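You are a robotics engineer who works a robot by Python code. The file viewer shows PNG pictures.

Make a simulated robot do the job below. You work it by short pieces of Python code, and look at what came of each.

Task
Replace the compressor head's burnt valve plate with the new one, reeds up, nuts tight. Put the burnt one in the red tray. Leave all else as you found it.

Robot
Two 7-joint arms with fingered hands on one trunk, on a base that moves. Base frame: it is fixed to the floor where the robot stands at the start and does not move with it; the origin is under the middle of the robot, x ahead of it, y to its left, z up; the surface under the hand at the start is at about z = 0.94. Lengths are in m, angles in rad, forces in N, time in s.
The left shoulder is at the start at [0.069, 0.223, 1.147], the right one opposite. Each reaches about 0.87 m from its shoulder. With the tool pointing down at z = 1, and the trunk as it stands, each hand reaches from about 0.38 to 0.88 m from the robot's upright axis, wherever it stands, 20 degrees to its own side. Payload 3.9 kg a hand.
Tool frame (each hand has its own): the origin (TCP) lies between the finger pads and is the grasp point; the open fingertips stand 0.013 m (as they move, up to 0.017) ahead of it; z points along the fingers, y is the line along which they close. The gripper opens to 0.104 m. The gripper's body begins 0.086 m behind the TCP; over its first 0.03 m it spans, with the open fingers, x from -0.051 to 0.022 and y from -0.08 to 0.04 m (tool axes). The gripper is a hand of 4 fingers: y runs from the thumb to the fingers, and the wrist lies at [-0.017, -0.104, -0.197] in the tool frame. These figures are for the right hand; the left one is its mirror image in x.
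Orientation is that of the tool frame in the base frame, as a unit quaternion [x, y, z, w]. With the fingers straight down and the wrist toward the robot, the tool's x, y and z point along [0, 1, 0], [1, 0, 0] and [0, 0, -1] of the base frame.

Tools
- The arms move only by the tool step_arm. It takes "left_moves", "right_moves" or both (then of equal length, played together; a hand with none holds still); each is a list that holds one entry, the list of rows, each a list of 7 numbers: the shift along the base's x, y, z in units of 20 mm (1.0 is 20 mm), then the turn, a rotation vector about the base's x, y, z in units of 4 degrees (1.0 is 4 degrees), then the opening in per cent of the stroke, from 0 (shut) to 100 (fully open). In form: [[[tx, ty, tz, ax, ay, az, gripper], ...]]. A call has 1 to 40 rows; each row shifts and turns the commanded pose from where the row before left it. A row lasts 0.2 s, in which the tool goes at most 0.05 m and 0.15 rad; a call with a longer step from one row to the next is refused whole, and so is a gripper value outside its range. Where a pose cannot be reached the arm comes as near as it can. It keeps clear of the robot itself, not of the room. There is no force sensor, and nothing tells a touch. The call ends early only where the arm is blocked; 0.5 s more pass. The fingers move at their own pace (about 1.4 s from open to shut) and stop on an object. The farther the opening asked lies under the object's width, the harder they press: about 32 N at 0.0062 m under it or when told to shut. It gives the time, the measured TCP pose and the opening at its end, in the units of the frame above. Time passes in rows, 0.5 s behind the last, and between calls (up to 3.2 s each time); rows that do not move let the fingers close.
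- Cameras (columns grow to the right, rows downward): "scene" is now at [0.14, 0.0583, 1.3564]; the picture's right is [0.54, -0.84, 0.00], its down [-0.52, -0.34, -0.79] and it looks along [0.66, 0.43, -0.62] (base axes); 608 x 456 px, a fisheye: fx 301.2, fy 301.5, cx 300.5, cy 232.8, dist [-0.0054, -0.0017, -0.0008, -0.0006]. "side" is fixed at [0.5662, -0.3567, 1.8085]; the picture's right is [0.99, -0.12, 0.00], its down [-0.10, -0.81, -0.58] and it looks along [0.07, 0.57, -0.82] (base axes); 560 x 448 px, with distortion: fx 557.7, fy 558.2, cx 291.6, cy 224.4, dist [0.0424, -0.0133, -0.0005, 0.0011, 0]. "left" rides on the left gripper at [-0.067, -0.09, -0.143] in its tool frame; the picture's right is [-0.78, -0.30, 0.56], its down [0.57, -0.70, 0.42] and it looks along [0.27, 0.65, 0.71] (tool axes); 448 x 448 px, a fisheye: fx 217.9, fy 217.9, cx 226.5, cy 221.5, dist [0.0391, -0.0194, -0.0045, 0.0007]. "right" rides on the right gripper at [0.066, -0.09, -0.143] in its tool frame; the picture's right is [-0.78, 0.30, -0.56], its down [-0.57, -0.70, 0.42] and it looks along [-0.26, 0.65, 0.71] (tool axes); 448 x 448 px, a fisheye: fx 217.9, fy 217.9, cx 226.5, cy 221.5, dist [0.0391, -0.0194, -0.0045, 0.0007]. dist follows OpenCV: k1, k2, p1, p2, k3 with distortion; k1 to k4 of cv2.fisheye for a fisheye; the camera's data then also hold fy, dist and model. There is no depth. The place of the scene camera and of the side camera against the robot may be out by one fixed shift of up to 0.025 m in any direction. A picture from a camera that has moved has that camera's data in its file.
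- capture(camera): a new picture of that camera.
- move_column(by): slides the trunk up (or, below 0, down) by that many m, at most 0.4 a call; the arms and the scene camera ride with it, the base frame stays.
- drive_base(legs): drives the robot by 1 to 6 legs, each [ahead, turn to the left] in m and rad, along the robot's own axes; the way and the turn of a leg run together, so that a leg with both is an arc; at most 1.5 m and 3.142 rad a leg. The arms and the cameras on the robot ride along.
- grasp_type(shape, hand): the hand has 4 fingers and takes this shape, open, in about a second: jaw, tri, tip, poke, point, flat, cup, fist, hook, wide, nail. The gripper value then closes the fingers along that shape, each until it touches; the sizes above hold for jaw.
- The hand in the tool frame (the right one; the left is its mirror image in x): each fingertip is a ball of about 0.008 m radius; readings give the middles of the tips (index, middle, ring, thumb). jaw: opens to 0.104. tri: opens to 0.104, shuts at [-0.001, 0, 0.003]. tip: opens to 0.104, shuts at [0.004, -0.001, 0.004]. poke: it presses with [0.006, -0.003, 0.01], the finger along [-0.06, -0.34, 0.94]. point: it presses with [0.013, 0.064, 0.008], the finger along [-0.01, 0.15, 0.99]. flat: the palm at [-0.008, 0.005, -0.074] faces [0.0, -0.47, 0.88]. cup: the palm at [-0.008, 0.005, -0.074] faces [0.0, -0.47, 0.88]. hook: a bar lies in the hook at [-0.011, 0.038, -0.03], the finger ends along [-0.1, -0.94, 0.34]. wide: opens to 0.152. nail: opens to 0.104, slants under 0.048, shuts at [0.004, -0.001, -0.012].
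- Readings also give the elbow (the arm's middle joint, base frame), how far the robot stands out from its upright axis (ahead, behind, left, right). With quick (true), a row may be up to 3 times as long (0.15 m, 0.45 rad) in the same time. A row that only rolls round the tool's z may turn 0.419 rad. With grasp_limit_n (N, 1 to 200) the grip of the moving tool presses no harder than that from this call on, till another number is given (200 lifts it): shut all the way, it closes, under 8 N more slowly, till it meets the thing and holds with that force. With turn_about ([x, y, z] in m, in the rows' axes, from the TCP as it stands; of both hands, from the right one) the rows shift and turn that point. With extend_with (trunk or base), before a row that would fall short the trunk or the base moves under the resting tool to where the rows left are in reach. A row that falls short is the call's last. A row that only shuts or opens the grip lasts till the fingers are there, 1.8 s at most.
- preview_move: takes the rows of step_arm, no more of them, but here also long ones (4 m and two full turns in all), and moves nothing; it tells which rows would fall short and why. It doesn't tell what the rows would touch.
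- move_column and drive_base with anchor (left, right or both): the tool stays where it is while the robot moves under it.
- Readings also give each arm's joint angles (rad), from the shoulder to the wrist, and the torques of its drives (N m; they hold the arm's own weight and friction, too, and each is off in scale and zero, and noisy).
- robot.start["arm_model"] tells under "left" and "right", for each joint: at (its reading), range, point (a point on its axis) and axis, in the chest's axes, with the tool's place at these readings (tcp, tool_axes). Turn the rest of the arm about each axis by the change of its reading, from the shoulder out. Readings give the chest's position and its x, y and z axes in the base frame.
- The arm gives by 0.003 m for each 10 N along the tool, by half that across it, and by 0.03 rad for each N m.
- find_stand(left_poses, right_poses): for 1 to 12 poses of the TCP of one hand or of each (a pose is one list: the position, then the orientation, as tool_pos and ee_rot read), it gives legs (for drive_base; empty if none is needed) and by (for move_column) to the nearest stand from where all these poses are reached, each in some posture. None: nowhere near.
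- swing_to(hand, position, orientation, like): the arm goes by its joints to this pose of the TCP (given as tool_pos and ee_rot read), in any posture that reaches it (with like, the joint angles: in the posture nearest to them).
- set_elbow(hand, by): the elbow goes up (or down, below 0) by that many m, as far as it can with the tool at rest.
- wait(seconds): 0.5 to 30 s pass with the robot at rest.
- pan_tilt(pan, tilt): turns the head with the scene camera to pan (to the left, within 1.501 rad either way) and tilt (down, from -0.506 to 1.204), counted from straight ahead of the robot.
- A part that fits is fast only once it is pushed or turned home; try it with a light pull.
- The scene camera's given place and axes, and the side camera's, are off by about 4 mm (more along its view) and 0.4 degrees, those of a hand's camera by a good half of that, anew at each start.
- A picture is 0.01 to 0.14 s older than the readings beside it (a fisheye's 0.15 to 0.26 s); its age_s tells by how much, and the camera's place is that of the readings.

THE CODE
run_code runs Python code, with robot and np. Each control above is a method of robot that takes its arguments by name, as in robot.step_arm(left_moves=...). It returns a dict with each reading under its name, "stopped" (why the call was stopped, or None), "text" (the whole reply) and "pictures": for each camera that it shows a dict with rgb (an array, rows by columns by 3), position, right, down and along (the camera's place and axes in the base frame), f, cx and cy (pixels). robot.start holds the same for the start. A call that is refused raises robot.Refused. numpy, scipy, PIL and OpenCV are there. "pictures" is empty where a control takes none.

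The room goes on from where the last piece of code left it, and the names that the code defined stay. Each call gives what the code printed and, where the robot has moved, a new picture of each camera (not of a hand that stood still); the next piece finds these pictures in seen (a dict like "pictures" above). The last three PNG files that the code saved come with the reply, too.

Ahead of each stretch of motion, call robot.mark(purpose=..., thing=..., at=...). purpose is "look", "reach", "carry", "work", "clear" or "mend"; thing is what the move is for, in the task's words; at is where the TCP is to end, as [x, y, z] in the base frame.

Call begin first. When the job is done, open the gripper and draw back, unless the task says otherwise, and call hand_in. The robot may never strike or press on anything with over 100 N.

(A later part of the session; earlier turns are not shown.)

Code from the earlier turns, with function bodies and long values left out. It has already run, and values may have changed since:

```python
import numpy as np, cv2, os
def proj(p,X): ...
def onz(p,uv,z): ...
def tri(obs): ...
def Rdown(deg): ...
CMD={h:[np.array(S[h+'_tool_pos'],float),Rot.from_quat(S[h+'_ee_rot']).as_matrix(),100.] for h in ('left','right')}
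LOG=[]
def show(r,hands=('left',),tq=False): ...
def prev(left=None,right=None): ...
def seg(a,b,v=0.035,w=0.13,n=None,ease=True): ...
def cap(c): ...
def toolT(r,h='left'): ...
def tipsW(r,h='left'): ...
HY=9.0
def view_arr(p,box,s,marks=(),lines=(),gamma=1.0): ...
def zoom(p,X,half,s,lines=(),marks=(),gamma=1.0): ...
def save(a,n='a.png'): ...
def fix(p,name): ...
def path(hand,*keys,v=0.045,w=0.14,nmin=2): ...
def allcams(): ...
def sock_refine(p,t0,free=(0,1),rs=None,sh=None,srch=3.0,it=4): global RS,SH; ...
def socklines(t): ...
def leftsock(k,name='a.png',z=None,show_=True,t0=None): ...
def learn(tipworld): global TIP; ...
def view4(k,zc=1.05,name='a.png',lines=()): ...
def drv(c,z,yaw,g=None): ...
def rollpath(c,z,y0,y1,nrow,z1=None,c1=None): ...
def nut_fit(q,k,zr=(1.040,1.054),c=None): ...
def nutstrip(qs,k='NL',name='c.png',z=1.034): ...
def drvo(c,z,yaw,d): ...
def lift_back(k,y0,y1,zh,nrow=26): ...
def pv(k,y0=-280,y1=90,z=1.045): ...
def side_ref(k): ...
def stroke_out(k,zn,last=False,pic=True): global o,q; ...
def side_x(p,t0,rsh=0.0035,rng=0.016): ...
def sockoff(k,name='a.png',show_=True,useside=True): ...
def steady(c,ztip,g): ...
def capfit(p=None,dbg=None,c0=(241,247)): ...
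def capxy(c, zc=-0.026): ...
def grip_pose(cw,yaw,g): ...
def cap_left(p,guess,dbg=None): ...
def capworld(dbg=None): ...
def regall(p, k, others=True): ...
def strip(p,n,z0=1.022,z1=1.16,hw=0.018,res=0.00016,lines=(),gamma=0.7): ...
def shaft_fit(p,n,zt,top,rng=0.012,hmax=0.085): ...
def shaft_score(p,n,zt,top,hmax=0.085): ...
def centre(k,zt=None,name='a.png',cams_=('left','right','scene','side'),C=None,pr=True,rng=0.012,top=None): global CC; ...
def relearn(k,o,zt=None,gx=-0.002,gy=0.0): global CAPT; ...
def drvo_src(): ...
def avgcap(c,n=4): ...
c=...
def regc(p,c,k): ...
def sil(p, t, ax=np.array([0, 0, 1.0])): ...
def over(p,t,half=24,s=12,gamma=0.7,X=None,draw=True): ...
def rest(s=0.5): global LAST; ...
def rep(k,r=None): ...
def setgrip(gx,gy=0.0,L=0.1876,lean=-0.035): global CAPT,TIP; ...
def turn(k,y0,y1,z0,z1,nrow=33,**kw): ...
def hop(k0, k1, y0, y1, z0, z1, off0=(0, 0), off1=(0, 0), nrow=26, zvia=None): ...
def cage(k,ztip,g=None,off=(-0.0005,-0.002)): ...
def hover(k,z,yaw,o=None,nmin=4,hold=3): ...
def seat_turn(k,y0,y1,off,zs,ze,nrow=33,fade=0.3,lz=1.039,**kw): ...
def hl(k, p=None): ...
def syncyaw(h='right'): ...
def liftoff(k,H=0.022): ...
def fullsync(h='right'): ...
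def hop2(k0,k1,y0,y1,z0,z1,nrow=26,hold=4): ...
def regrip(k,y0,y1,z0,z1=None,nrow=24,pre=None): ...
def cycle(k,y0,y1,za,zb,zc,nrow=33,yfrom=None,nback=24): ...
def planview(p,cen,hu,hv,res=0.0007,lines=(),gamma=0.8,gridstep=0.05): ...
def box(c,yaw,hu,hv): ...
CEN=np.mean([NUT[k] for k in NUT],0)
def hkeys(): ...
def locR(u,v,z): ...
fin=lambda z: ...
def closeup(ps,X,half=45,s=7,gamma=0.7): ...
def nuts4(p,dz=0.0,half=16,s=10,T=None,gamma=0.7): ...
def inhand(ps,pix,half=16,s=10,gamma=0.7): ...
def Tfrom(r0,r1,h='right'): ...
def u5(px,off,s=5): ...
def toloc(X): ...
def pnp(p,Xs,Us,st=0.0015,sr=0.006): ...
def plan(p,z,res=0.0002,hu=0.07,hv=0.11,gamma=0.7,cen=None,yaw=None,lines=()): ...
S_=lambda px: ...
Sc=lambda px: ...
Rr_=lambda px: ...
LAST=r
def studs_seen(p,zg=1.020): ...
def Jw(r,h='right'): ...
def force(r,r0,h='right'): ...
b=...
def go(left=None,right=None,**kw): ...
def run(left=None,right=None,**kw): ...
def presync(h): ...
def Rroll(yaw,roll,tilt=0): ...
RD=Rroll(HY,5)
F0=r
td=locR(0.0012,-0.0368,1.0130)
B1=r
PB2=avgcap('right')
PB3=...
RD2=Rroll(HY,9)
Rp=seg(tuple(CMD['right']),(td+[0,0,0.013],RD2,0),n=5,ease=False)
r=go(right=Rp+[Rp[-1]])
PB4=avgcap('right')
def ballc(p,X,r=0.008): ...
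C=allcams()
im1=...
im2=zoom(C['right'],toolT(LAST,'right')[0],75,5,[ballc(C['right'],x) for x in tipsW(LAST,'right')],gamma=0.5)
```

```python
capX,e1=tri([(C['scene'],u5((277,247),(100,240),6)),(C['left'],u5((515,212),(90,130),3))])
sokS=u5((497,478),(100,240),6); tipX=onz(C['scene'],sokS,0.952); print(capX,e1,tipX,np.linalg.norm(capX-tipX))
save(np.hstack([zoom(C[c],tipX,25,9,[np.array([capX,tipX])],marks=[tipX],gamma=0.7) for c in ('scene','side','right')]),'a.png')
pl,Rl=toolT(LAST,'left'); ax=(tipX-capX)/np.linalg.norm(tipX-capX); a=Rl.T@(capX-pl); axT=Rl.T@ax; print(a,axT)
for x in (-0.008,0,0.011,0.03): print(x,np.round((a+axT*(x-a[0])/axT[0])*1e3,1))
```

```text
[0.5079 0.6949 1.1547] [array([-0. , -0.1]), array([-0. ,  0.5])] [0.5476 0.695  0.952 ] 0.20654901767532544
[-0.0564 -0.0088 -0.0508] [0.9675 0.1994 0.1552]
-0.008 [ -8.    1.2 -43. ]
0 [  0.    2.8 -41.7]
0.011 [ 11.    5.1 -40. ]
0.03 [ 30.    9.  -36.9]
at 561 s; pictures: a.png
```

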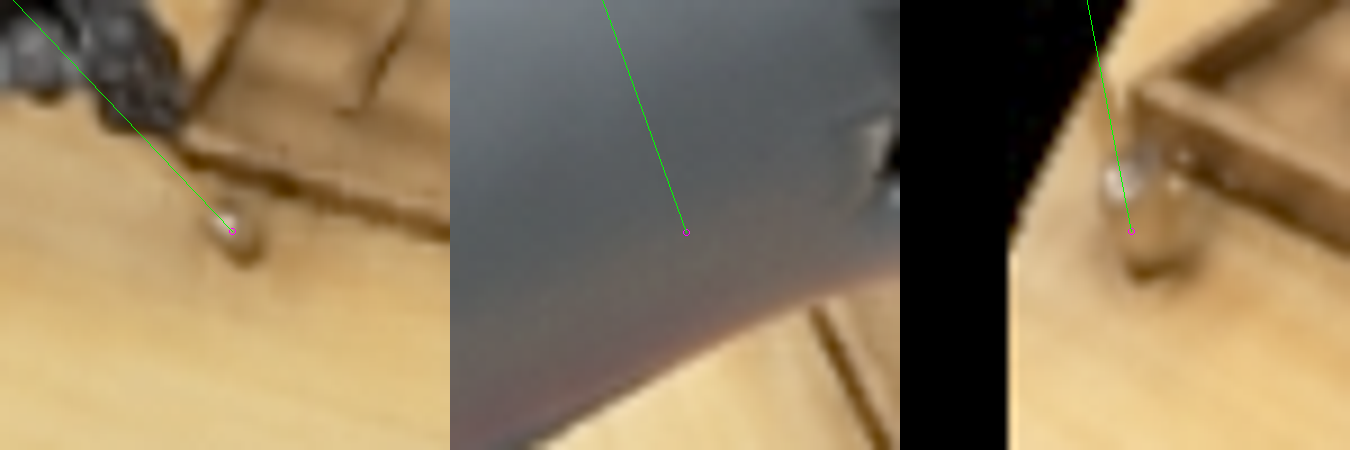

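```python
import inspect
ps=allcams()
print(ps.keys())
from PIL import Image
for k in ps:
    print(k, ps[k]['rgb'].shape)
ims=[np.array(Image.fromarray(np.clip(ps[k]['rgb'],0,255).astype(np.uint8)).resize((900,int(900*ps[k]['rgb'].shape[0]/ps[k]['rgb'].shape[1])))) for k in ['scene','side']]
save(ims[0],'a.png'); save(ims[1],'b.png')
save(np.hstack([np.clip(ps[k]['rgb'],0,255).astype(np.uint8) for k in ['left','right']]),'c.png')
```

```text
dict_keys(['left', 'right', 'scene', 'side'])
left (448, 448, 3)
right (448, 448, 3)
scene (456, 608, 3)
side (448, 560, 3)
at 561 s; pictures: a.png, b.png, c.png
```

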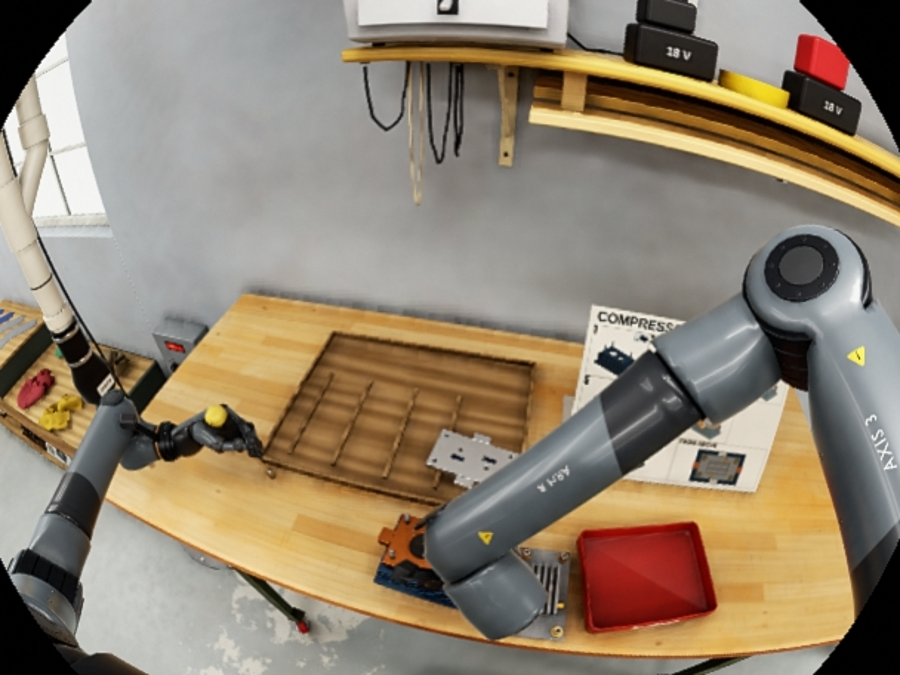

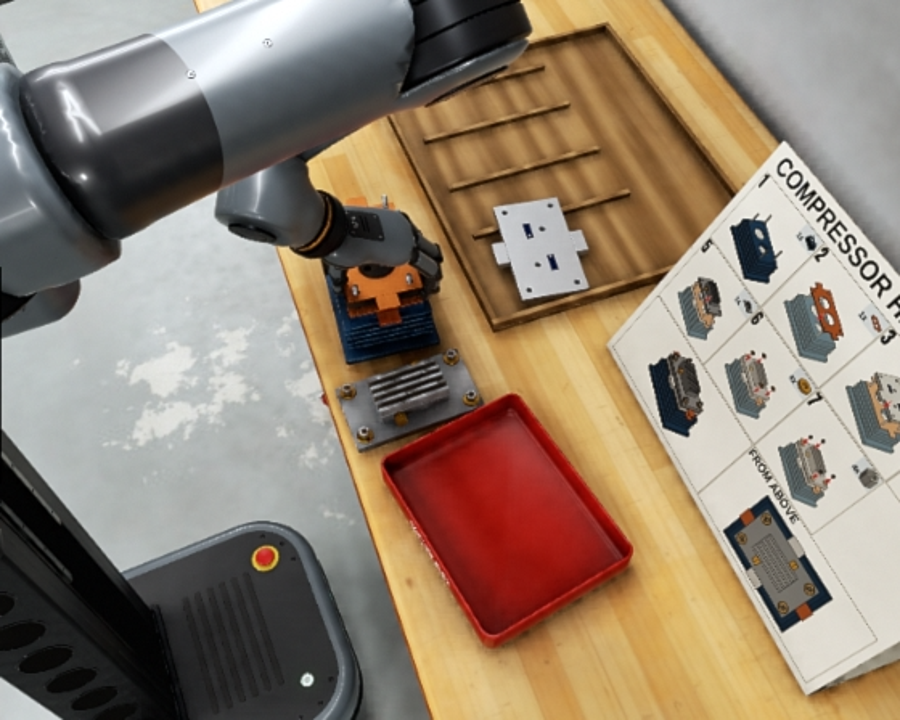

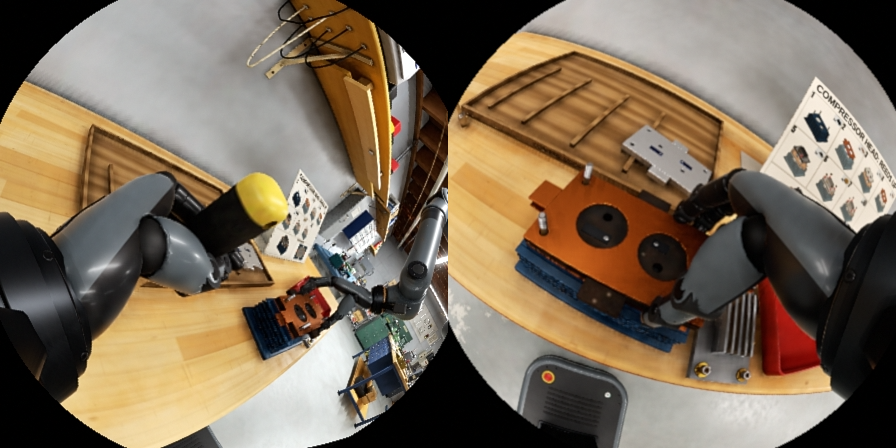

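```python
ps={k:avgcap(k,4) for k in ['left','right','scene','side']}
a=zoom(ps['side'],locR(0,-0.02,1.03),60,7,gamma=0.7)
b=zoom(ps['right'],locR(0,-0.02,1.02),120,3.5,gamma=0.7)
c=zoom(ps['left'],locR(0,-0.02,1.03),60,7,gamma=0.7)
print(type(a), getattr(a,'shape',None))
save(a,'a.png'); save(b,'b.png'); save(c,'c.png')
print(len(LOG))
for e in LOG[-14:]:
    r=e if isinstance(e,dict) else e[-1]
    try: print(r['clock'], r['right_shape'], r['right_width'], r['right_tool_pos'], r['right_fingertips'], r['right_joint torques'])
    except Exception as ex: print(type(e), ex)
```

```text
Traceback (most recent call last):
  File "code157", line 3, in <module>
    b=zoom(ps['right'],locR(0,-0.02,1.02),120,3.5,gamma=0.7)
  File "code17", line 12, in zoom
    return view_arr(p,box,s,marks=marks,lines=lines,gamma=gamma)
  File "code17", line 4, in view_arr
    im=Image.fromarray((a*255).astype(np.uint8)).crop(box); im=im.resize((im.width*s,im.height*s),Image.BICUBIC)
                                                               ~~~~~~~~~^^^^^^^^^^^^^^^^^^^^^^^^^^^^^^^^^^^^^^^^
TypeError: 'float' object cannot be interpreted as an integer
at 561 s; pictures: none, as the robot has not moved
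```

```python
a=zoom(ps['side'],locR(0,-0.02,1.03),60,7,gamma=0.7)
b=zoom(ps['right'],locR(0,-0.02,1.02),120,4,gamma=0.7)
c=zoom(ps['left'],locR(0,-0.02,1.03),60,7,gamma=0.7)
save(a,'a.png'); save(b,'b.png'); save(c,'c.png')
print(len(LOG))
for e in LOG[-16:]:
    r=e if isinstance(e,dict) else e[-1]
    try: print(r['clock'], r['right_shape'], r['right_width'], r['right_tool_pos'], r['right_fingertips'], r['right_joint torques'])
    except Exception as ex: print(type(e), ex)
```

```text
124
539.9 wide 0.1268 [0.545, 0.3397, 1.027] [[0.013, 0.0683, -0.0043], [-0.0111, 0.0706, -0.0016], [-0.0358, 0.0701, -0.0063], [-0.0009, -0.0706, -0.0039]] [14.0, 4.41, 5.85, -1.7, 0.07, 0.34, 0.02]
541.0 wide 0.1268 [0.5441, 0.3384, 1.0095] [[0.013, 0.0683, -0.0043], [-0.0111, 0.0706, -0.0016], [-0.0358, 0.0701, -0.0063], [-0.0009, -0.0706, -0.0039]] [14.24, 4.33, 5.46, -1.44, -0.01, 0.44, 0.08]
542.3 wide 0.1119 [0.5428, 0.3394, 1.0101] [[0.0137, 0.0648, -0.0002], [-0.0113, 0.0629, 0.0014], [-0.0347, 0.0567, 0.0005], [0.0005, -0.0628, -0.0012]] [13.29, 3.52, 4.15, -1.28, 0.0, 0.31, -0.19]
543.6 wide 0.0984 [0.5424, 0.3382, 1.0142] [[0.0128, 0.0641, -0.0001], [-0.0108, 0.0644, 0.0029], [-0.0338, 0.0519, 0.0013], [0.0003, -0.0599, 0.0007]] [16.28, 5.89, 5.06, -2.35, -0.47, 1.32, 0.04]
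545.1 wide 0.0893 [0.5515, 0.34, 1.0274] [[0.0122, 0.0524, 0.003], [-0.0105, 0.0533, 0.0038], [-0.0328, 0.0437, 0.0005], [-0.0025, -0.0512, 0.0042]] [6.97, -1.04, 4.15, 3.68, 1.75, -1.11, -0.38]
545.8 wide 0.0987 [0.547, 0.3385, 1.0272] [[0.0121, 0.0589, 0.0024], [-0.0115, 0.059, 0.0027], [-0.0337, 0.0475, 0.0014], [-0.0024, -0.0534, 0.003]] [11.27, 1.89, 4.95, 1.02, 0.78, -0.4, -0.06]
546.7 wide 0.1232 [0.5447, 0.3374, 1.0239] [[0.013, 0.0687, -0.0026], [-0.0111, 0.0696, -0.0014], [-0.0363, 0.0701, -0.0058], [0.0004, -0.0703, -0.0034]] [14.48, 4.28, 5.6, -1.47, -0.05, 0.52, 0.07]
548.2 wide 0.123 [0.5444, 0.3364, 1.0051] [[0.013, 0.0687, -0.0026], [-0.0111, 0.0696, -0.0014], [-0.0363, 0.0701, -0.0058], [0.0004, -0.0703, -0.0034]] [14.23, 4.34, 5.56, -1.27, -0.08, 0.6, 0.12]
549.5 wide 0.1083 [0.5425, 0.3366, 1.0083] [[0.0127, 0.0674, -0.0011], [-0.0114, 0.0624, 0.0025], [-0.0337, 0.0551, 0.0002], [-0.0004, -0.0641, -0.0016]] [13.08, 4.09, 3.95, -1.39, -0.03, 0.34, -0.19]
551.0 wide 0.1082 [0.5439, 0.3373, 1.0145] [[0.0131, 0.0641, 0.0011], [-0.0106, 0.0644, 0.0036], [-0.0343, 0.0542, -0.0004], [0.0004, -0.0634, -0.0009]] [15.39, 5.94, 5.6, -3.19, -0.38, 1.06, -0.04]
552.7 wide 0.0949 [0.5419, 0.338, 1.0246] [[0.0109, 0.0487, 0.0042], [-0.0115, 0.052, 0.0041], [-0.0341, 0.0461, -0.0001], [-0.0001, -0.0636, -0.0001]] [14.17, 6.87, 3.76, -2.48, -0.11, 0.73, 0.06]
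554.0 wide 0.1255 [0.5444, 0.3363, 1.0236] [[0.0131, 0.0686, -0.0032], [-0.0119, 0.069, -0.0016], [-0.0359, 0.0697, -0.0056], [0.0001, -0.0706, -0.0036]] [14.19, 5.39, 5.42, -1.47, -0.02, 0.52, 0.08]
556.6 wide 0.102 [0.5491, 0.3024, 1.0161] [[0.0119, 0.0564, 0.0039], [-0.0112, 0.0568, 0.0043], [-0.035, 0.0577, 0.0014], [0.0002, -0.059, 0.0003]] [13.65, 4.01, 5.13, -1.02, 0.01, 0.46, 0.11]
558.6 wide 0.0798 [0.5513, 0.3035, 1.0157] [[0.0109, 0.0421, 0.0055], [-0.0107, 0.0421, 0.0035], [-0.0325, 0.0428, 0.0004], [-0.0013, -0.0463, 0.0042]] [13.05, 3.12, 4.4, -0.64, 0.22, 0.19, 0.02]
559.6 wide 0.0795 [0.551, 0.3023, 1.0213] [[0.0109, 0.0421, 0.0055], [-0.0107, 0.0421, 0.0035], [-0.0325, 0.0428, 0.0004], [0.0005, -0.0455, 0.0041]] [15.46, 5.68, 5.39, -0.87, 0.23, 1.08, 0.07]
561.1 wide 0.0795 [0.5497, 0.303, 1.0247] [[0.0109, 0.0421, 0.0055], [-0.0107, 0.0421, 0.0035], [-0.0325, 0.0428, 0.0004], [0.0005, -0.0455, 0.0041]] [15.27, 4.98, 5.43, -0.34, 0.0, 1.04, 0.19]
at 561 s; pictures: a.png, b.png, c.png
```

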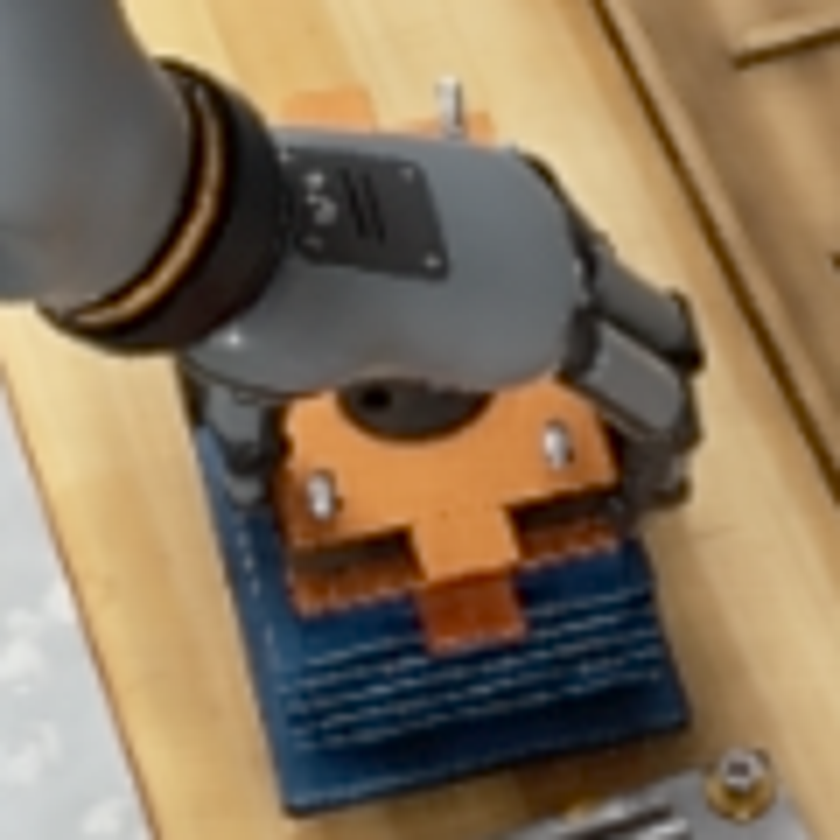

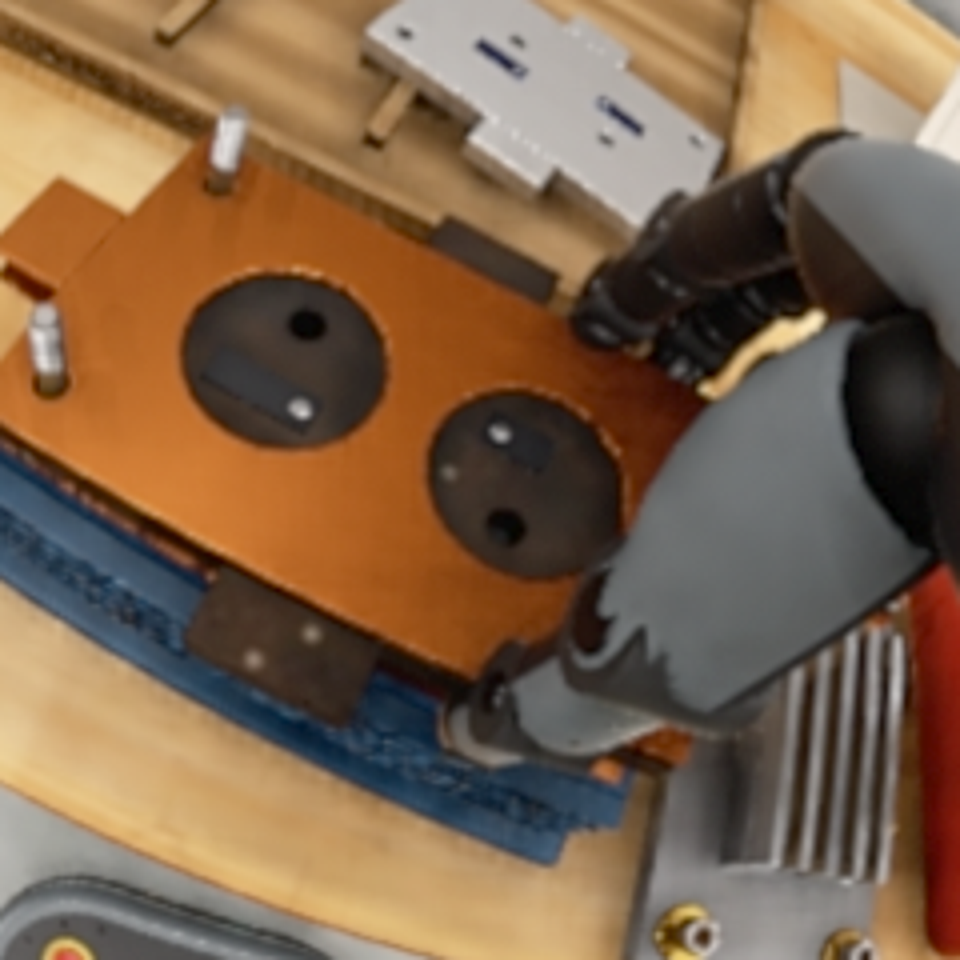

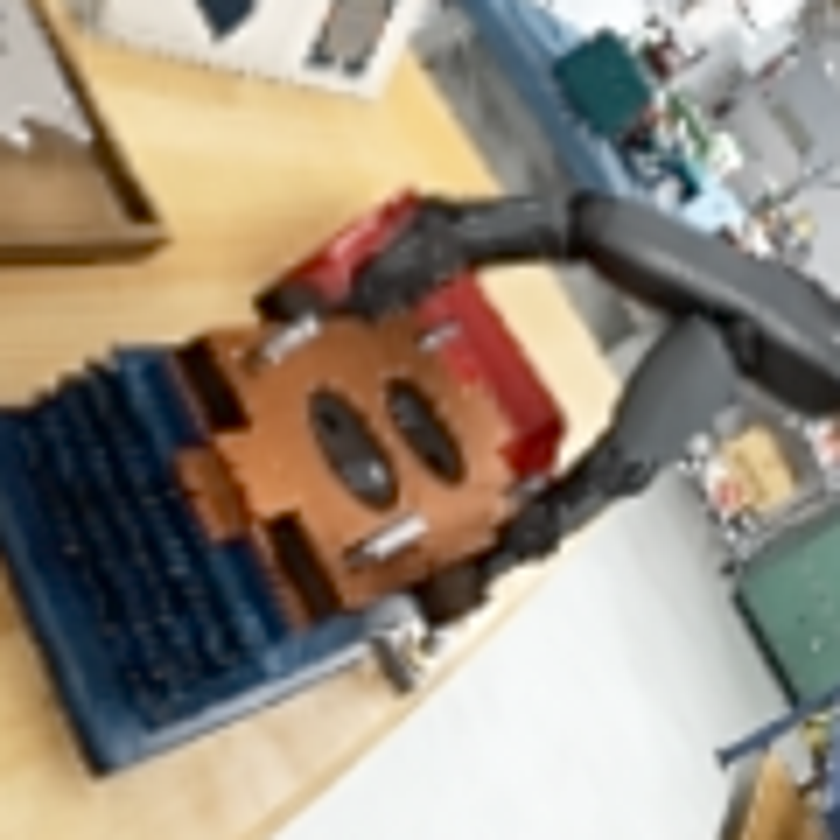

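```python
from scipy.spatial.transform import Rotation as Rot, Slerp
print(np.round(Rroll(13,5),3)); print(np.round(Rroll(13,0,5),3))
tipT=np.array([-0.0564,-0.0088,-0.0508])+0.228*np.array([0.9675,0.1994,0.1552])
p0,R0,_=CMD['left']
print('tip now',p0+R0@tipT)
R1=Rroll(13,-4)
print('R1',np.round(R1,3))
p1=np.array([0.495,0.612,0.975])
print('tip end',p1+R1@tipT)
sl=Slerp([0,1],Rot.from_matrix([R0,R1]))
KL=[]
for s in [0.0,0.15,0.3,0.5,0.7,0.85,1.0]:
    R=sl(s).as_matrix()
    xy=p0[:2]+(p1[:2]-p0[:2])*s
    tipz=0.942+0.018+0.012*s
    z=tipz-(R@tipT)[2]
    if s==1.0: z=p1[2]
    p=np.array([xy[0],xy[1],z]); KL.append([p,R,0])
    print(s,np.round(p,4),np.round(p+R@tipT,4))
rows=path('left',*KL,v=0.03,w=0.12)
print(np.array(rows).shape)
print(prev(left=rows))
```

```text
[[-0.224  0.974 -0.02 ]
 [ 0.971  0.225  0.085]
 [ 0.087  0.    -0.996]]
[[-0.225  0.971  0.085]
 [ 0.974  0.224  0.02 ]
 [ 0.     0.087 -0.996]]
tip now [0.5522 0.6949 0.9325]
R1 [[-0.035  0.951  0.308]
 [ 0.064  0.309 -0.949]
 [-0.997 -0.013 -0.072]]
tip end [0.5194 0.6485 0.8119]
0.0 [0.5202 0.6535 1.1206] [0.5522 0.6949 0.96  ]
0.15 [0.5164 0.6473 1.1228] [0.5472 0.688  0.9618]
0.3 [0.5126 0.641  1.125 ] [0.5422 0.6812 0.9636]
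0.5 [0.5076 0.6327 1.1279] [0.5357 0.6719 0.966 ]
0.7 [0.5026 0.6244 1.1308] [0.5291 0.6626 0.9684]
0.85 [0.4988 0.6182 1.133 ] [0.5243 0.6556 0.9702]
1.0 [0.495 0.612 0.975] [0.5194 0.6485 0.8119]
Traceback (most recent call last):
  File "code159", line 21, in <module>
    print(np.array(rows).shape)
          ~~~~~~~~^^^^^^
ValueError: setting an array element with a sequence. The requested array has an inhomogeneous shape after 2 dimensions. The detected shape was (13, 3) + inhomogeneous part.
at 561 s; pictures: none, as the robot has not moved
```

```python
import types
used=set()
def names(co):
    s=set(co.co_names)
    for c_ in co.co_consts:
        if isinstance(c_,types.CodeType): s|=names(c_)
    return s
for k_,f_ in list(globals().items()):
    if isinstance(f_,types.FunctionType) and f_.__code__.co_filename.startswith('code'):
        for n_ in names(f_.__code__):
            if n_ in globals() and not callable(globals()[n_]) and not isinstance(globals()[n_],types.ModuleType): used.add((n_,k_))
from collections import defaultdict
dd=defaultdict(list)
for n_,k_ in used: dd[n_].append(k_)
for n_ in sorted(dd): print(n_,dd[n_])
R0=np.array([[0,1,0],[1,0,0],[0,0,-1.]])
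print(np.round(Rroll(13,5),3)); print(np.round(Rdown(9),3))
```

```text
AM ['rollrange2', 'margin', 'ikW', 'ik', 'fk']
AX ['setaxis']
CAGE ['hop', 'regrip', 'hop2', 'cage']
CAPT ['grip_pose', 'capworld', 'relearn', 'setaxis', 'setgrip']
CEN ['toloc', 'f', 'studs_seen', 'plan', 'hkeys', 'locR', 'fin']
CMD ['lift_back', 'syncyaw', 'seat_turn', 'rel', 'rep', 'turn', 'rows_from', 'hover', 'fullsync', 'regrip', 'show', 'hop', 'sync', 'path', '_run', 'hop2']
D0 ['fix']
GRIP ['hop', 'hop2', 'drv']
HC ['loc']
HY ['fin', 'studs_seen', 'toloc', 'f', 'plan', 'loc', 'locR']
LAST ['syncyaw', 'rep', 'tipW', 'fullsync', 'cycle', 'sync', 'rest', 'capworld', '_run', 'learn']
LG ['cage', 'steady']
LOG ['_run']
NAME ['liftoff']
NUT ['regrip', 'refcam', 'stroke_out', 'regall', 'sockview', 'nuts4', 'hl', 'hop2', 'regc', 'side_ref', 'relearn', 'lift_back', 'seat_turn', 'pv', 'studs_seen', 'leftsock', 'nutstrip', 'hop', 'view4', 'rep', 'turn', 'nut_fit', 'refleft', 'sockoff', 'hover']
NUT0 ['cage']
OFF ['pinch']
OPENR ['hop', 'regrip']
P ['lf', 'res', 'sd2']
PC ['pinch']
R0 ['Rtilt', 'Rdown', 'Rroll']
RA ['grip_pose', 'setaxis', 'drv']
RL ['hop2', 'cage', 'hop', 'regrip', 'steady']
RN ['nut_fit']
RS ['shaft_score', 'side_x', 'sil', 'sock_edges', 'socklines']
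Rd ['drvpt']
SCROT ['fixscene']
SCSH ['fixscene']
SCT ['fixscene']
SH ['sock_edges', 'socklines', 'sil', 'shaft_score']
SIDE0 ['side_ref']
SIDEB ['sockoff']
SIDESH ['regc']
TIP ['tipW', 'hover', 'learn', 'relearn', 'lift_back', 'seat_turn', 'drv', 'setaxis', 'setgrip']
V6 ['capxy']
YA ['stroke_out']
YB ['stroke_out']
ZF ['regc', 'leftsock', 'sockoff', 'washer_shift', 'refcam']
ZW ['view4', 'sockoff']
cams ['res', 'fix']
dC ['drvpt']
n ['fitpts']
o ['stroke_out']
pts ['res']
q ['stroke_out']
r_ ['plan', 'side_x', 'force', 'shiftcam', 'fixscene', 'shaft_score', 'ik', 'sock_fit', 'toloc', 'Jw', 'f', 'pnp', 'spline']
robot ['pv', 'prev', 'liftoff', 'cap', '_run', 'rest']
x ['nut_fit', 'washer_shift', 'sock_fit', 'sock_refine', 'fitpts', 'capfit', 'pnp']
[[-0.224  0.974 -0.02 ]
 [ 0.971  0.225  0.085]
 [ 0.087  0.    -0.996]]
[[-0.156  0.988  0.   ]
 [ 0.988  0.156  0.   ]
 [ 0.     0.    -1.   ]]
at 561 s; pictures: none, as the robot has not moved
```

```python
pA,RA_,_=CMD['left']
RLAY=Rroll(13,-4)
pLAY=np.array([0.495,0.612,0.978])
print('RLAY',np.round(RLAY,3),'tip end',pLAY+RLAY@tipT)
sl=Slerp([0,1],Rot.from_matrix([RA_,RLAY]))
KL=[]
for s in [0.0,0.15,0.3,0.5,0.7,0.85,1.0]:
    Rk=sl(s).as_matrix()
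    xy=pA[:2]+(pLAY[:2]-pA[:2])*s
    tipz=0.9325+0.020+(( pLAY+RLAY@tipT)[2]-0.9525)*s
    z=tipz-(Rk@tipT)[2]
    p=np.array([xy[0],xy[1],z]); KL.append([p,Rk,0])
    print(s,np.round(p,4),np.round(p+Rk@tipT,4))
rowsL=path('left',*KL,v=0.03,w=0.12)
print(len(rowsL))
print(prev(left=rowsL))
print(td, RD)
```

```text
RLAY [[-0.224  0.974  0.016]
 [ 0.972  0.225 -0.068]
 [-0.07   0.    -0.998]] tip end [0.4936 0.7809 0.9819]
0.0 [0.5202 0.6535 1.1131] [0.5522 0.6949 0.9525]
0.15 [0.5164 0.6473 1.1069] [0.5426 0.7206 0.9569]
0.3 [0.5126 0.641  1.0942] [0.5329 0.7433 0.9613]
0.5 [0.5076 0.6327 1.0688] [0.5203 0.7671 0.9672]
0.7 [0.5026 0.6244 1.0356] [0.5086 0.7813 0.9731]
0.85 [0.4988 0.6182 1.0075] [0.5006 0.7845 0.9775]
1.0 [0.495 0.612 0.978] [0.4936 0.7809 0.9819]
15
every row is in reach
left fingertips at the last pose, as now bent (base frame): [[0.496, 0.604, 0.977], [0.49, 0.621, 0.976], [0.496, 0.642, 0.976], [0.5, 0.613, 0.98]]
[0.5507 0.3034 1.013 ] [[-0.1558  0.9877 -0.0136]
 [ 0.9839  0.1564  0.0861]
 [ 0.0872  0.     -0.9962]]
at 561 s; pictures: scene, side
```

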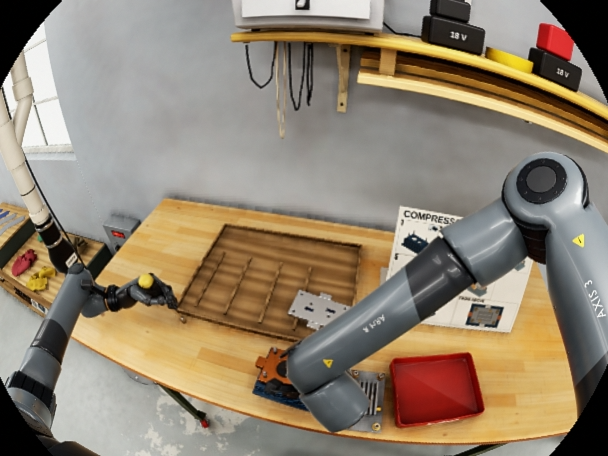

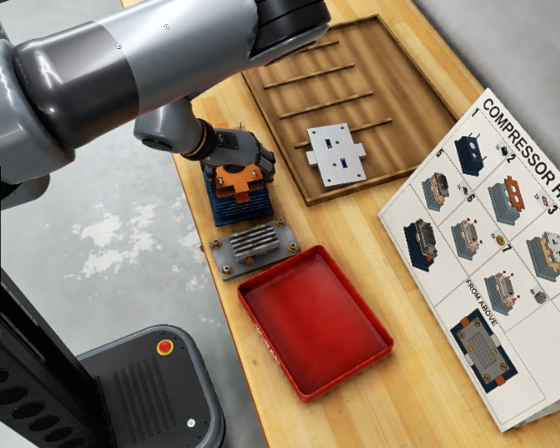

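```python
def pad(a,n):
    return list(a)+[a[-1]]*(n-len(a))
rowsR=path('right',[td+np.array([0,0,0.0015]),RD,0],v=0.004,w=0.03)
print(len(rowsR))
robot.mark(purpose='carry',thing='nut driver (laid down to free the left hand)',at=[0.495,0.612,0.96])
r=go(left=rowsL,right=pad(rowsR,len(rowsL)))
show(r,('left','right'))
print(r['left_fingertips'],r['right_fingertips'])
```

```text
4
left pos [0.4956 0.6107 0.9779] err mm [ 0.6 -1.3 -0.1] yaw 13.3 rot err [0.16 0.08 0.32] w 0.0002 t 564.5 stop None
right pos [0.5503 0.3015 1.0152] err mm [-0.4 -1.9  0.7] yaw 9.2 rot err [ 0.38 -0.21  0.16] w 0.0796 t 564.5 stop None
[[-0.0071, -0.0008, 0.0009], [0.011, -0.0027, 0.0005], [0.0304, 0.0088, -0.0004], [-0.0007, 0.0069, -0.0029]] [[0.0109, 0.0421, 0.0055], [-0.0107, 0.0421, 0.0035], [-0.0326, 0.0416, -0.0001], [0.0005, -0.0455, 0.0041]]
at 564 s; pictures: scene, right, left, side
```

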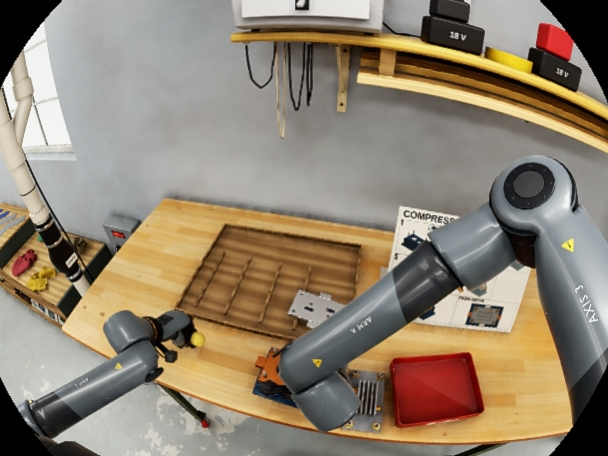

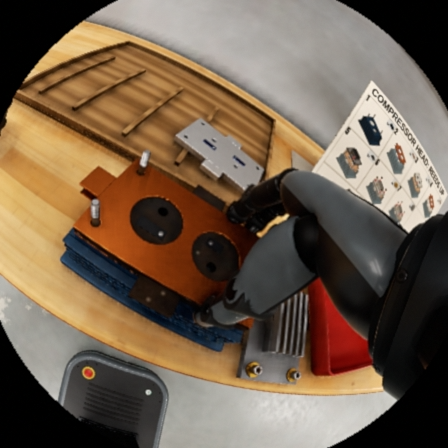

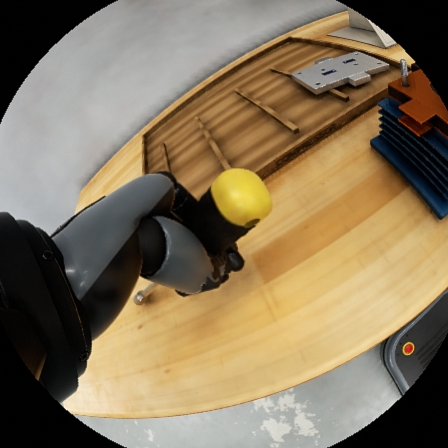

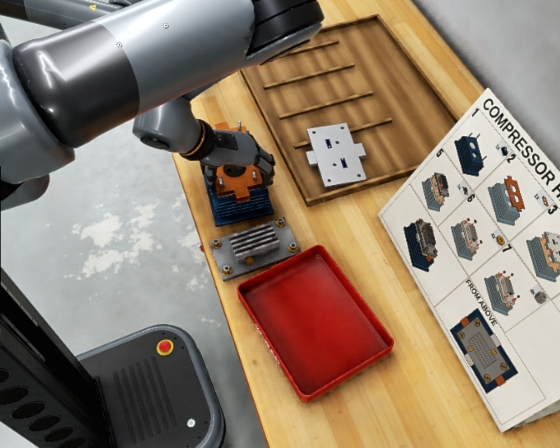

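```python
ps=allcams()
Tl=toolT(LAST,'left')
print(type(Tl))
pl=ps['left']
pT,RT_=(Tl[:3,3],Tl[:3,:3]) if isinstance(Tl,np.ndarray) else Tl
print(proj(pl,pT+RT_@tipT), proj(pl,pT+RT_@np.array([-0.0564,-0.0088,-0.0508])))
print(proj(ps['scene'],pT+RT_@tipT), proj(ps['scene'],pT+RT_@np.array([-0.0564,-0.0088,-0.0508])))
a=view_arr(pl,(100,150,300,350),5,gamma=0.7); save(a,'a.png')
b=view_arr(ps['scene'],(80,270,240,390),6,gamma=0.7); save(b,'b.png')
for z in [0.95,0.96,0.97,0.98]:
    X=onz(pl,(140,298),z); print(z,X,np.linalg.norm(X-pT))
print(np.linalg.norm(tipT))
```

```text
<class 'tuple'>
[109.6942 300.1763] [261.1024 200.4202]
[145.4931 313.113 ] [202.9027 341.6401]
0.95 [0.5012 0.758  0.95  ] 0.15006487314871547
0.96 [0.4966 0.7454 0.96  ] 0.13585216035733302
0.97 [0.492  0.7327 0.97  ] 0.12229387952859776
0.98 [0.4874 0.72   0.98  ] 0.10963310012191559
0.16893830252965134
at 564 s; pictures: a.png, b.png
```

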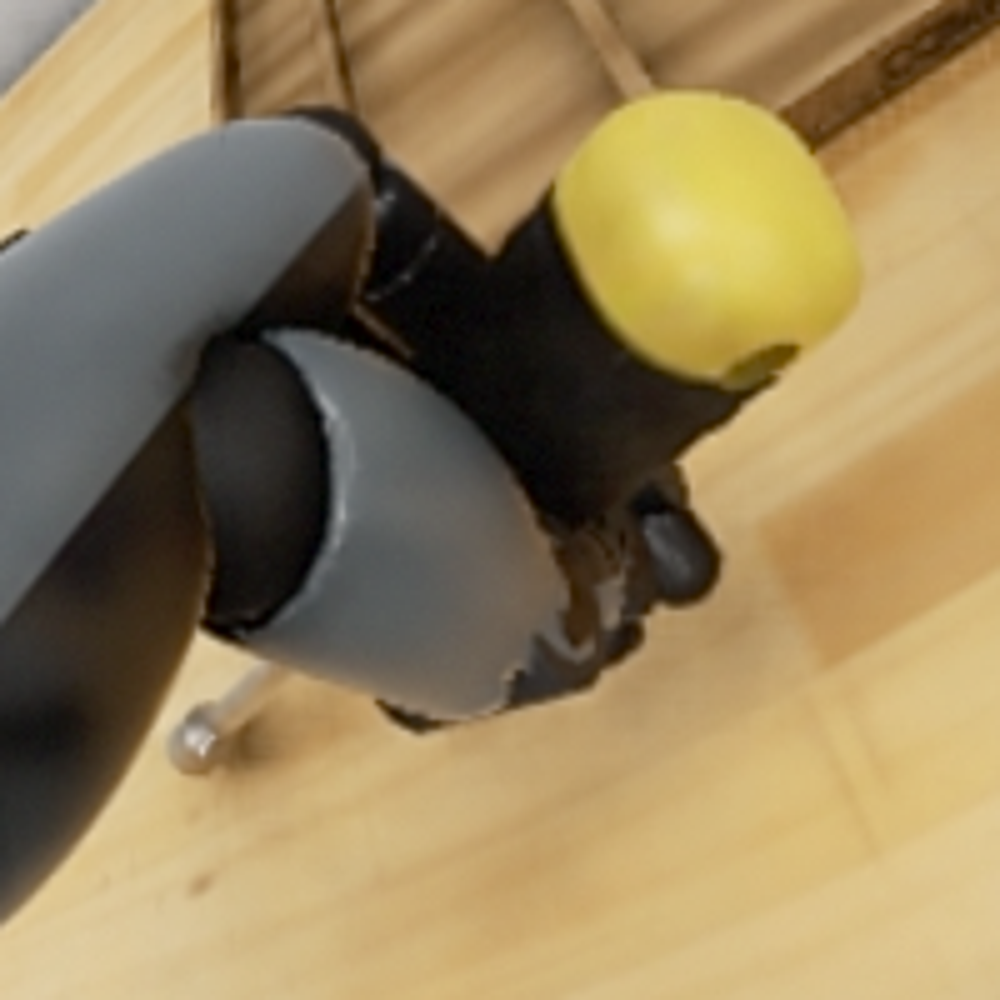

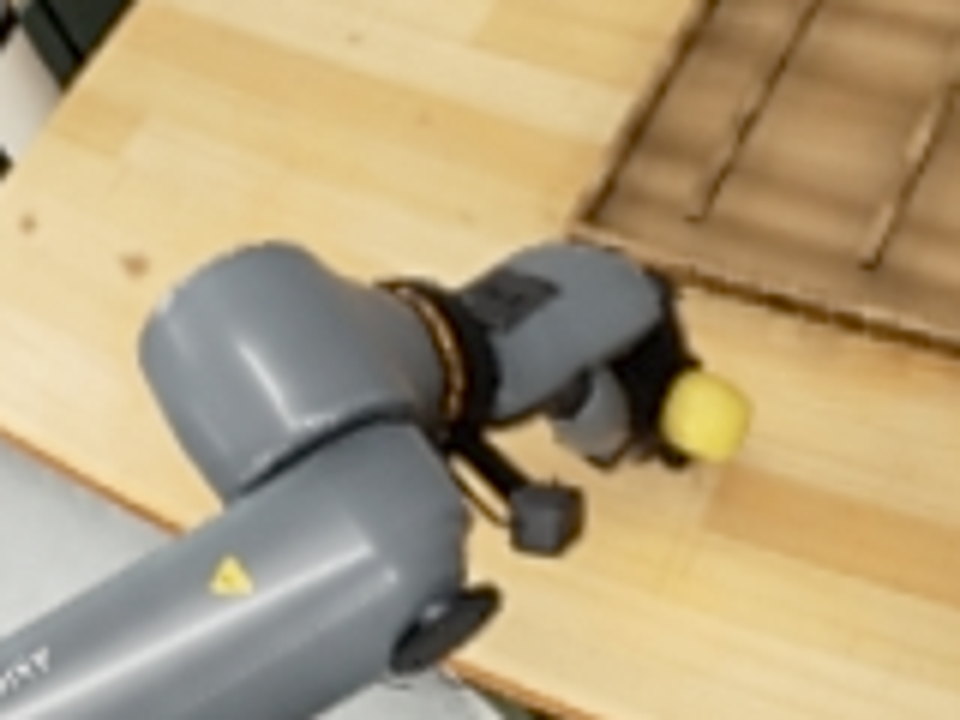

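```python
RLAY=Rroll(13,0)
pLAY=np.array([0.495,0.610,0.9575])
rowsL=path('left',[pLAY,RLAY,0],v=0.008,w=0.05)
rowsL+= [[pLAY,RLAY,g] for g in [5,9,13,17,21,25,29,33,38,44]]
print(len(rowsL))
r=go(left=rowsL)
show(r,('left',)); print(r['left_fingertips'])
```

```text
14
left pos [0.4938 0.6087 0.9562] err mm [-1.2 -1.3 -1.3] yaw 13.2 rot err [-0.27  0.21  0.24] w 0.0438 t 570.4 stop None
[[-0.01, 0.03, 0.0039], [0.0109, 0.0304, 0.0047], [0.0323, 0.03, -0.0002], [0.001, -0.0312, 0.0023]]
at 570 s; pictures: scene, left, side
```

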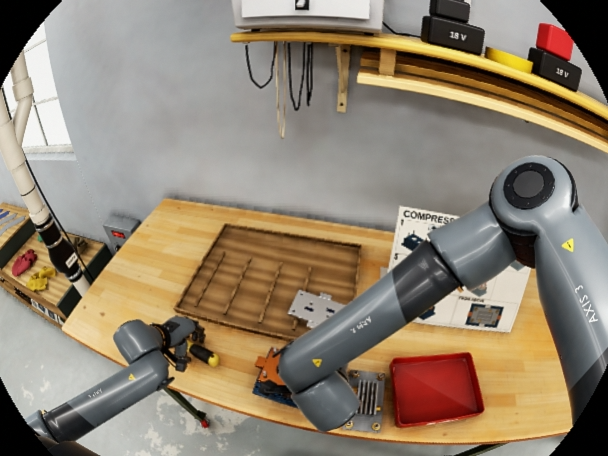

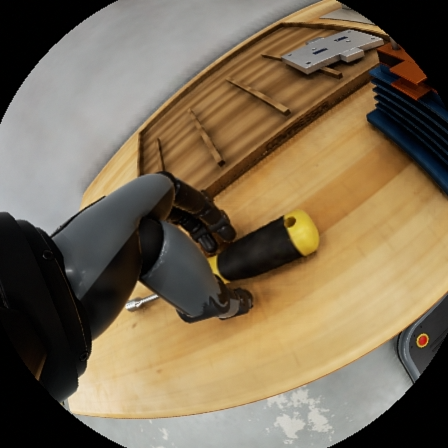

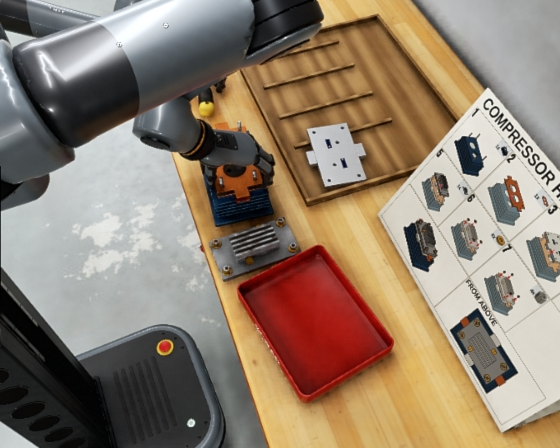

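```python
p1_=cap('left'); p2_=cap('left')
print(np.abs(p1_['rgb'].astype(float)-p2_['rgb']).mean())
DRV_TMP_PIC=avgcap('left',4); DRV_TMP_T=toolT(LAST,'left')
save(view_arr(DRV_TMP_PIC,(110,160,340,350),4,gamma=0.7),'a.png')
seen_=set()
for e in LOG:
    r=e if isinstance(e,dict) else e[-1]
    for h in ['left','right']:
        key=(h,r[h+'_shape'],round(r[h+'_width'],2))
        if key not in seen_:
            seen_.add(key); print(r['clock'],key,r[h+'_fingertips'])
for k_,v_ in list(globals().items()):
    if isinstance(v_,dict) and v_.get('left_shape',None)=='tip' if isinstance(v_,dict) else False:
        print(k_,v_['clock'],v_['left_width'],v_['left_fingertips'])
```

```text
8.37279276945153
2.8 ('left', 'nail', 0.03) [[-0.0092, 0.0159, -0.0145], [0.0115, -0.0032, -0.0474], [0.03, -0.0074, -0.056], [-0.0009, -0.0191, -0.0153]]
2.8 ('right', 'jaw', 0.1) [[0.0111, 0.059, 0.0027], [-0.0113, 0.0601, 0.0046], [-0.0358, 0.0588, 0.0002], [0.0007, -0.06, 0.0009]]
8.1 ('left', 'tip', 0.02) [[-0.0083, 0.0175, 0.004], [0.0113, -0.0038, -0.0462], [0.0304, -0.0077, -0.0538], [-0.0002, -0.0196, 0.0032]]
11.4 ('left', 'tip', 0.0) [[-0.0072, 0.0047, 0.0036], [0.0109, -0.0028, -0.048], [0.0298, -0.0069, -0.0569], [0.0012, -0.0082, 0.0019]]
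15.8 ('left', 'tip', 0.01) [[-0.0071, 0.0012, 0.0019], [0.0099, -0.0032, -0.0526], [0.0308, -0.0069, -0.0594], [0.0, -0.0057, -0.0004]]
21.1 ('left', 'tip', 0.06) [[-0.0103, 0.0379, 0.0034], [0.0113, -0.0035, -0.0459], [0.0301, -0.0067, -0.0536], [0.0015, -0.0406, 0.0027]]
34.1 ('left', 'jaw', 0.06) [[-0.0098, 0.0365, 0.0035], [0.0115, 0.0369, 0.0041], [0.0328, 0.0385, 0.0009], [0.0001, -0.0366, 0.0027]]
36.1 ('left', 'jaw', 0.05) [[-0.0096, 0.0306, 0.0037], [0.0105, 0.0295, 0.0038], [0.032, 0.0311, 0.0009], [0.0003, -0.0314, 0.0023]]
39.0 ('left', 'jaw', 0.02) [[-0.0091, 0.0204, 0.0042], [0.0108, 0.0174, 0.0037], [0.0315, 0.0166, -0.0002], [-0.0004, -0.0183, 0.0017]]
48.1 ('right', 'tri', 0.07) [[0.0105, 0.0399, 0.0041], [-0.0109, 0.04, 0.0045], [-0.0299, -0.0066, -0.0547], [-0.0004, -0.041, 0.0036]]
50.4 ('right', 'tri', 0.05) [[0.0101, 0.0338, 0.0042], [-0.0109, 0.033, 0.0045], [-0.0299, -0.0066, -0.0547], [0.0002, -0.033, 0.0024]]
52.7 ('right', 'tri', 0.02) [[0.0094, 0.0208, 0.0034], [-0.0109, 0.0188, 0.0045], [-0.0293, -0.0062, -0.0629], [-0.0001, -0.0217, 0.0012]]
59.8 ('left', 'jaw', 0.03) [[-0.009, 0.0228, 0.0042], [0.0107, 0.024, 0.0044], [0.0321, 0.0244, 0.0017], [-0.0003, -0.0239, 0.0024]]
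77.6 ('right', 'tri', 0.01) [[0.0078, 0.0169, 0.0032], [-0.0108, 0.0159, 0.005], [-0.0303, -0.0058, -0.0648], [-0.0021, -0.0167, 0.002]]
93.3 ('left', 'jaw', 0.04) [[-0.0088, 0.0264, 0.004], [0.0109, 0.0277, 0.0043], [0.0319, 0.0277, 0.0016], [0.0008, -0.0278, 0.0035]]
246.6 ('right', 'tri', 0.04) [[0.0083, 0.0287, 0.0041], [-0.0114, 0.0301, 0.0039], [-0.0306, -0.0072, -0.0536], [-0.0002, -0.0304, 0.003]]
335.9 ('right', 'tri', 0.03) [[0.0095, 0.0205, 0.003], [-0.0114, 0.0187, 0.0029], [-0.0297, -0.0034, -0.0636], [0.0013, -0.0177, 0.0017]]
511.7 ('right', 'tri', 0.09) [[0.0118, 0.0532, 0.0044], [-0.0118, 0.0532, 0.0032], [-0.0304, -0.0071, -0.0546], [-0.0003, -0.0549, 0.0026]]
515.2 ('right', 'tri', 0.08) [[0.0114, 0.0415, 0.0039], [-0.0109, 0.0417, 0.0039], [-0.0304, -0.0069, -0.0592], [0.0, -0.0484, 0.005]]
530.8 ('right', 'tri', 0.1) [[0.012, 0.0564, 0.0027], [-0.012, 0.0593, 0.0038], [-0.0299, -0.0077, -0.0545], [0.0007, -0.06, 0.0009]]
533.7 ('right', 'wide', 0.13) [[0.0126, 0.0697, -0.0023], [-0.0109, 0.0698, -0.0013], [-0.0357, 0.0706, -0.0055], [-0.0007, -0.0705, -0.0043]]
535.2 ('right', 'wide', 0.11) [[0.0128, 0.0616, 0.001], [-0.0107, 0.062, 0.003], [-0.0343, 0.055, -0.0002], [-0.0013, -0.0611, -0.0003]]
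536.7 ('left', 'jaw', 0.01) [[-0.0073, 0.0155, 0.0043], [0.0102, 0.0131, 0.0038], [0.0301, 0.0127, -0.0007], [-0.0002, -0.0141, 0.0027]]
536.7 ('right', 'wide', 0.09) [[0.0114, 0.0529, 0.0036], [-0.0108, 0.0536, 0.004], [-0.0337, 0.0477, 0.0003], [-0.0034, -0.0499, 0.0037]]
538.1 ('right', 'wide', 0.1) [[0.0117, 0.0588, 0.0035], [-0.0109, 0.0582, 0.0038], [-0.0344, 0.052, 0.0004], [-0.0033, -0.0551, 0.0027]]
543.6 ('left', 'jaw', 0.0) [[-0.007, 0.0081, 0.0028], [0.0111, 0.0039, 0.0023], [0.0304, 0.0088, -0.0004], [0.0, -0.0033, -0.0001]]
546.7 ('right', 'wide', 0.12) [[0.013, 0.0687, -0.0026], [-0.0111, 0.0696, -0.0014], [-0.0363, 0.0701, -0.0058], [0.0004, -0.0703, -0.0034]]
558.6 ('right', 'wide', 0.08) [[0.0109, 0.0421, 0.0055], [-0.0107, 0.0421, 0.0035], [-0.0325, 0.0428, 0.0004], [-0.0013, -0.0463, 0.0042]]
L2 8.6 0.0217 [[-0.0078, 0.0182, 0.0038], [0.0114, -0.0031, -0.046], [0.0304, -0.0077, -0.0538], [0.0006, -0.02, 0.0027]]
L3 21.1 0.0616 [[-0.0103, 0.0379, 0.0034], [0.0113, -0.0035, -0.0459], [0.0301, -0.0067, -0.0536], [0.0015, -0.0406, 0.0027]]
at 570 s; pictures: a.png
```

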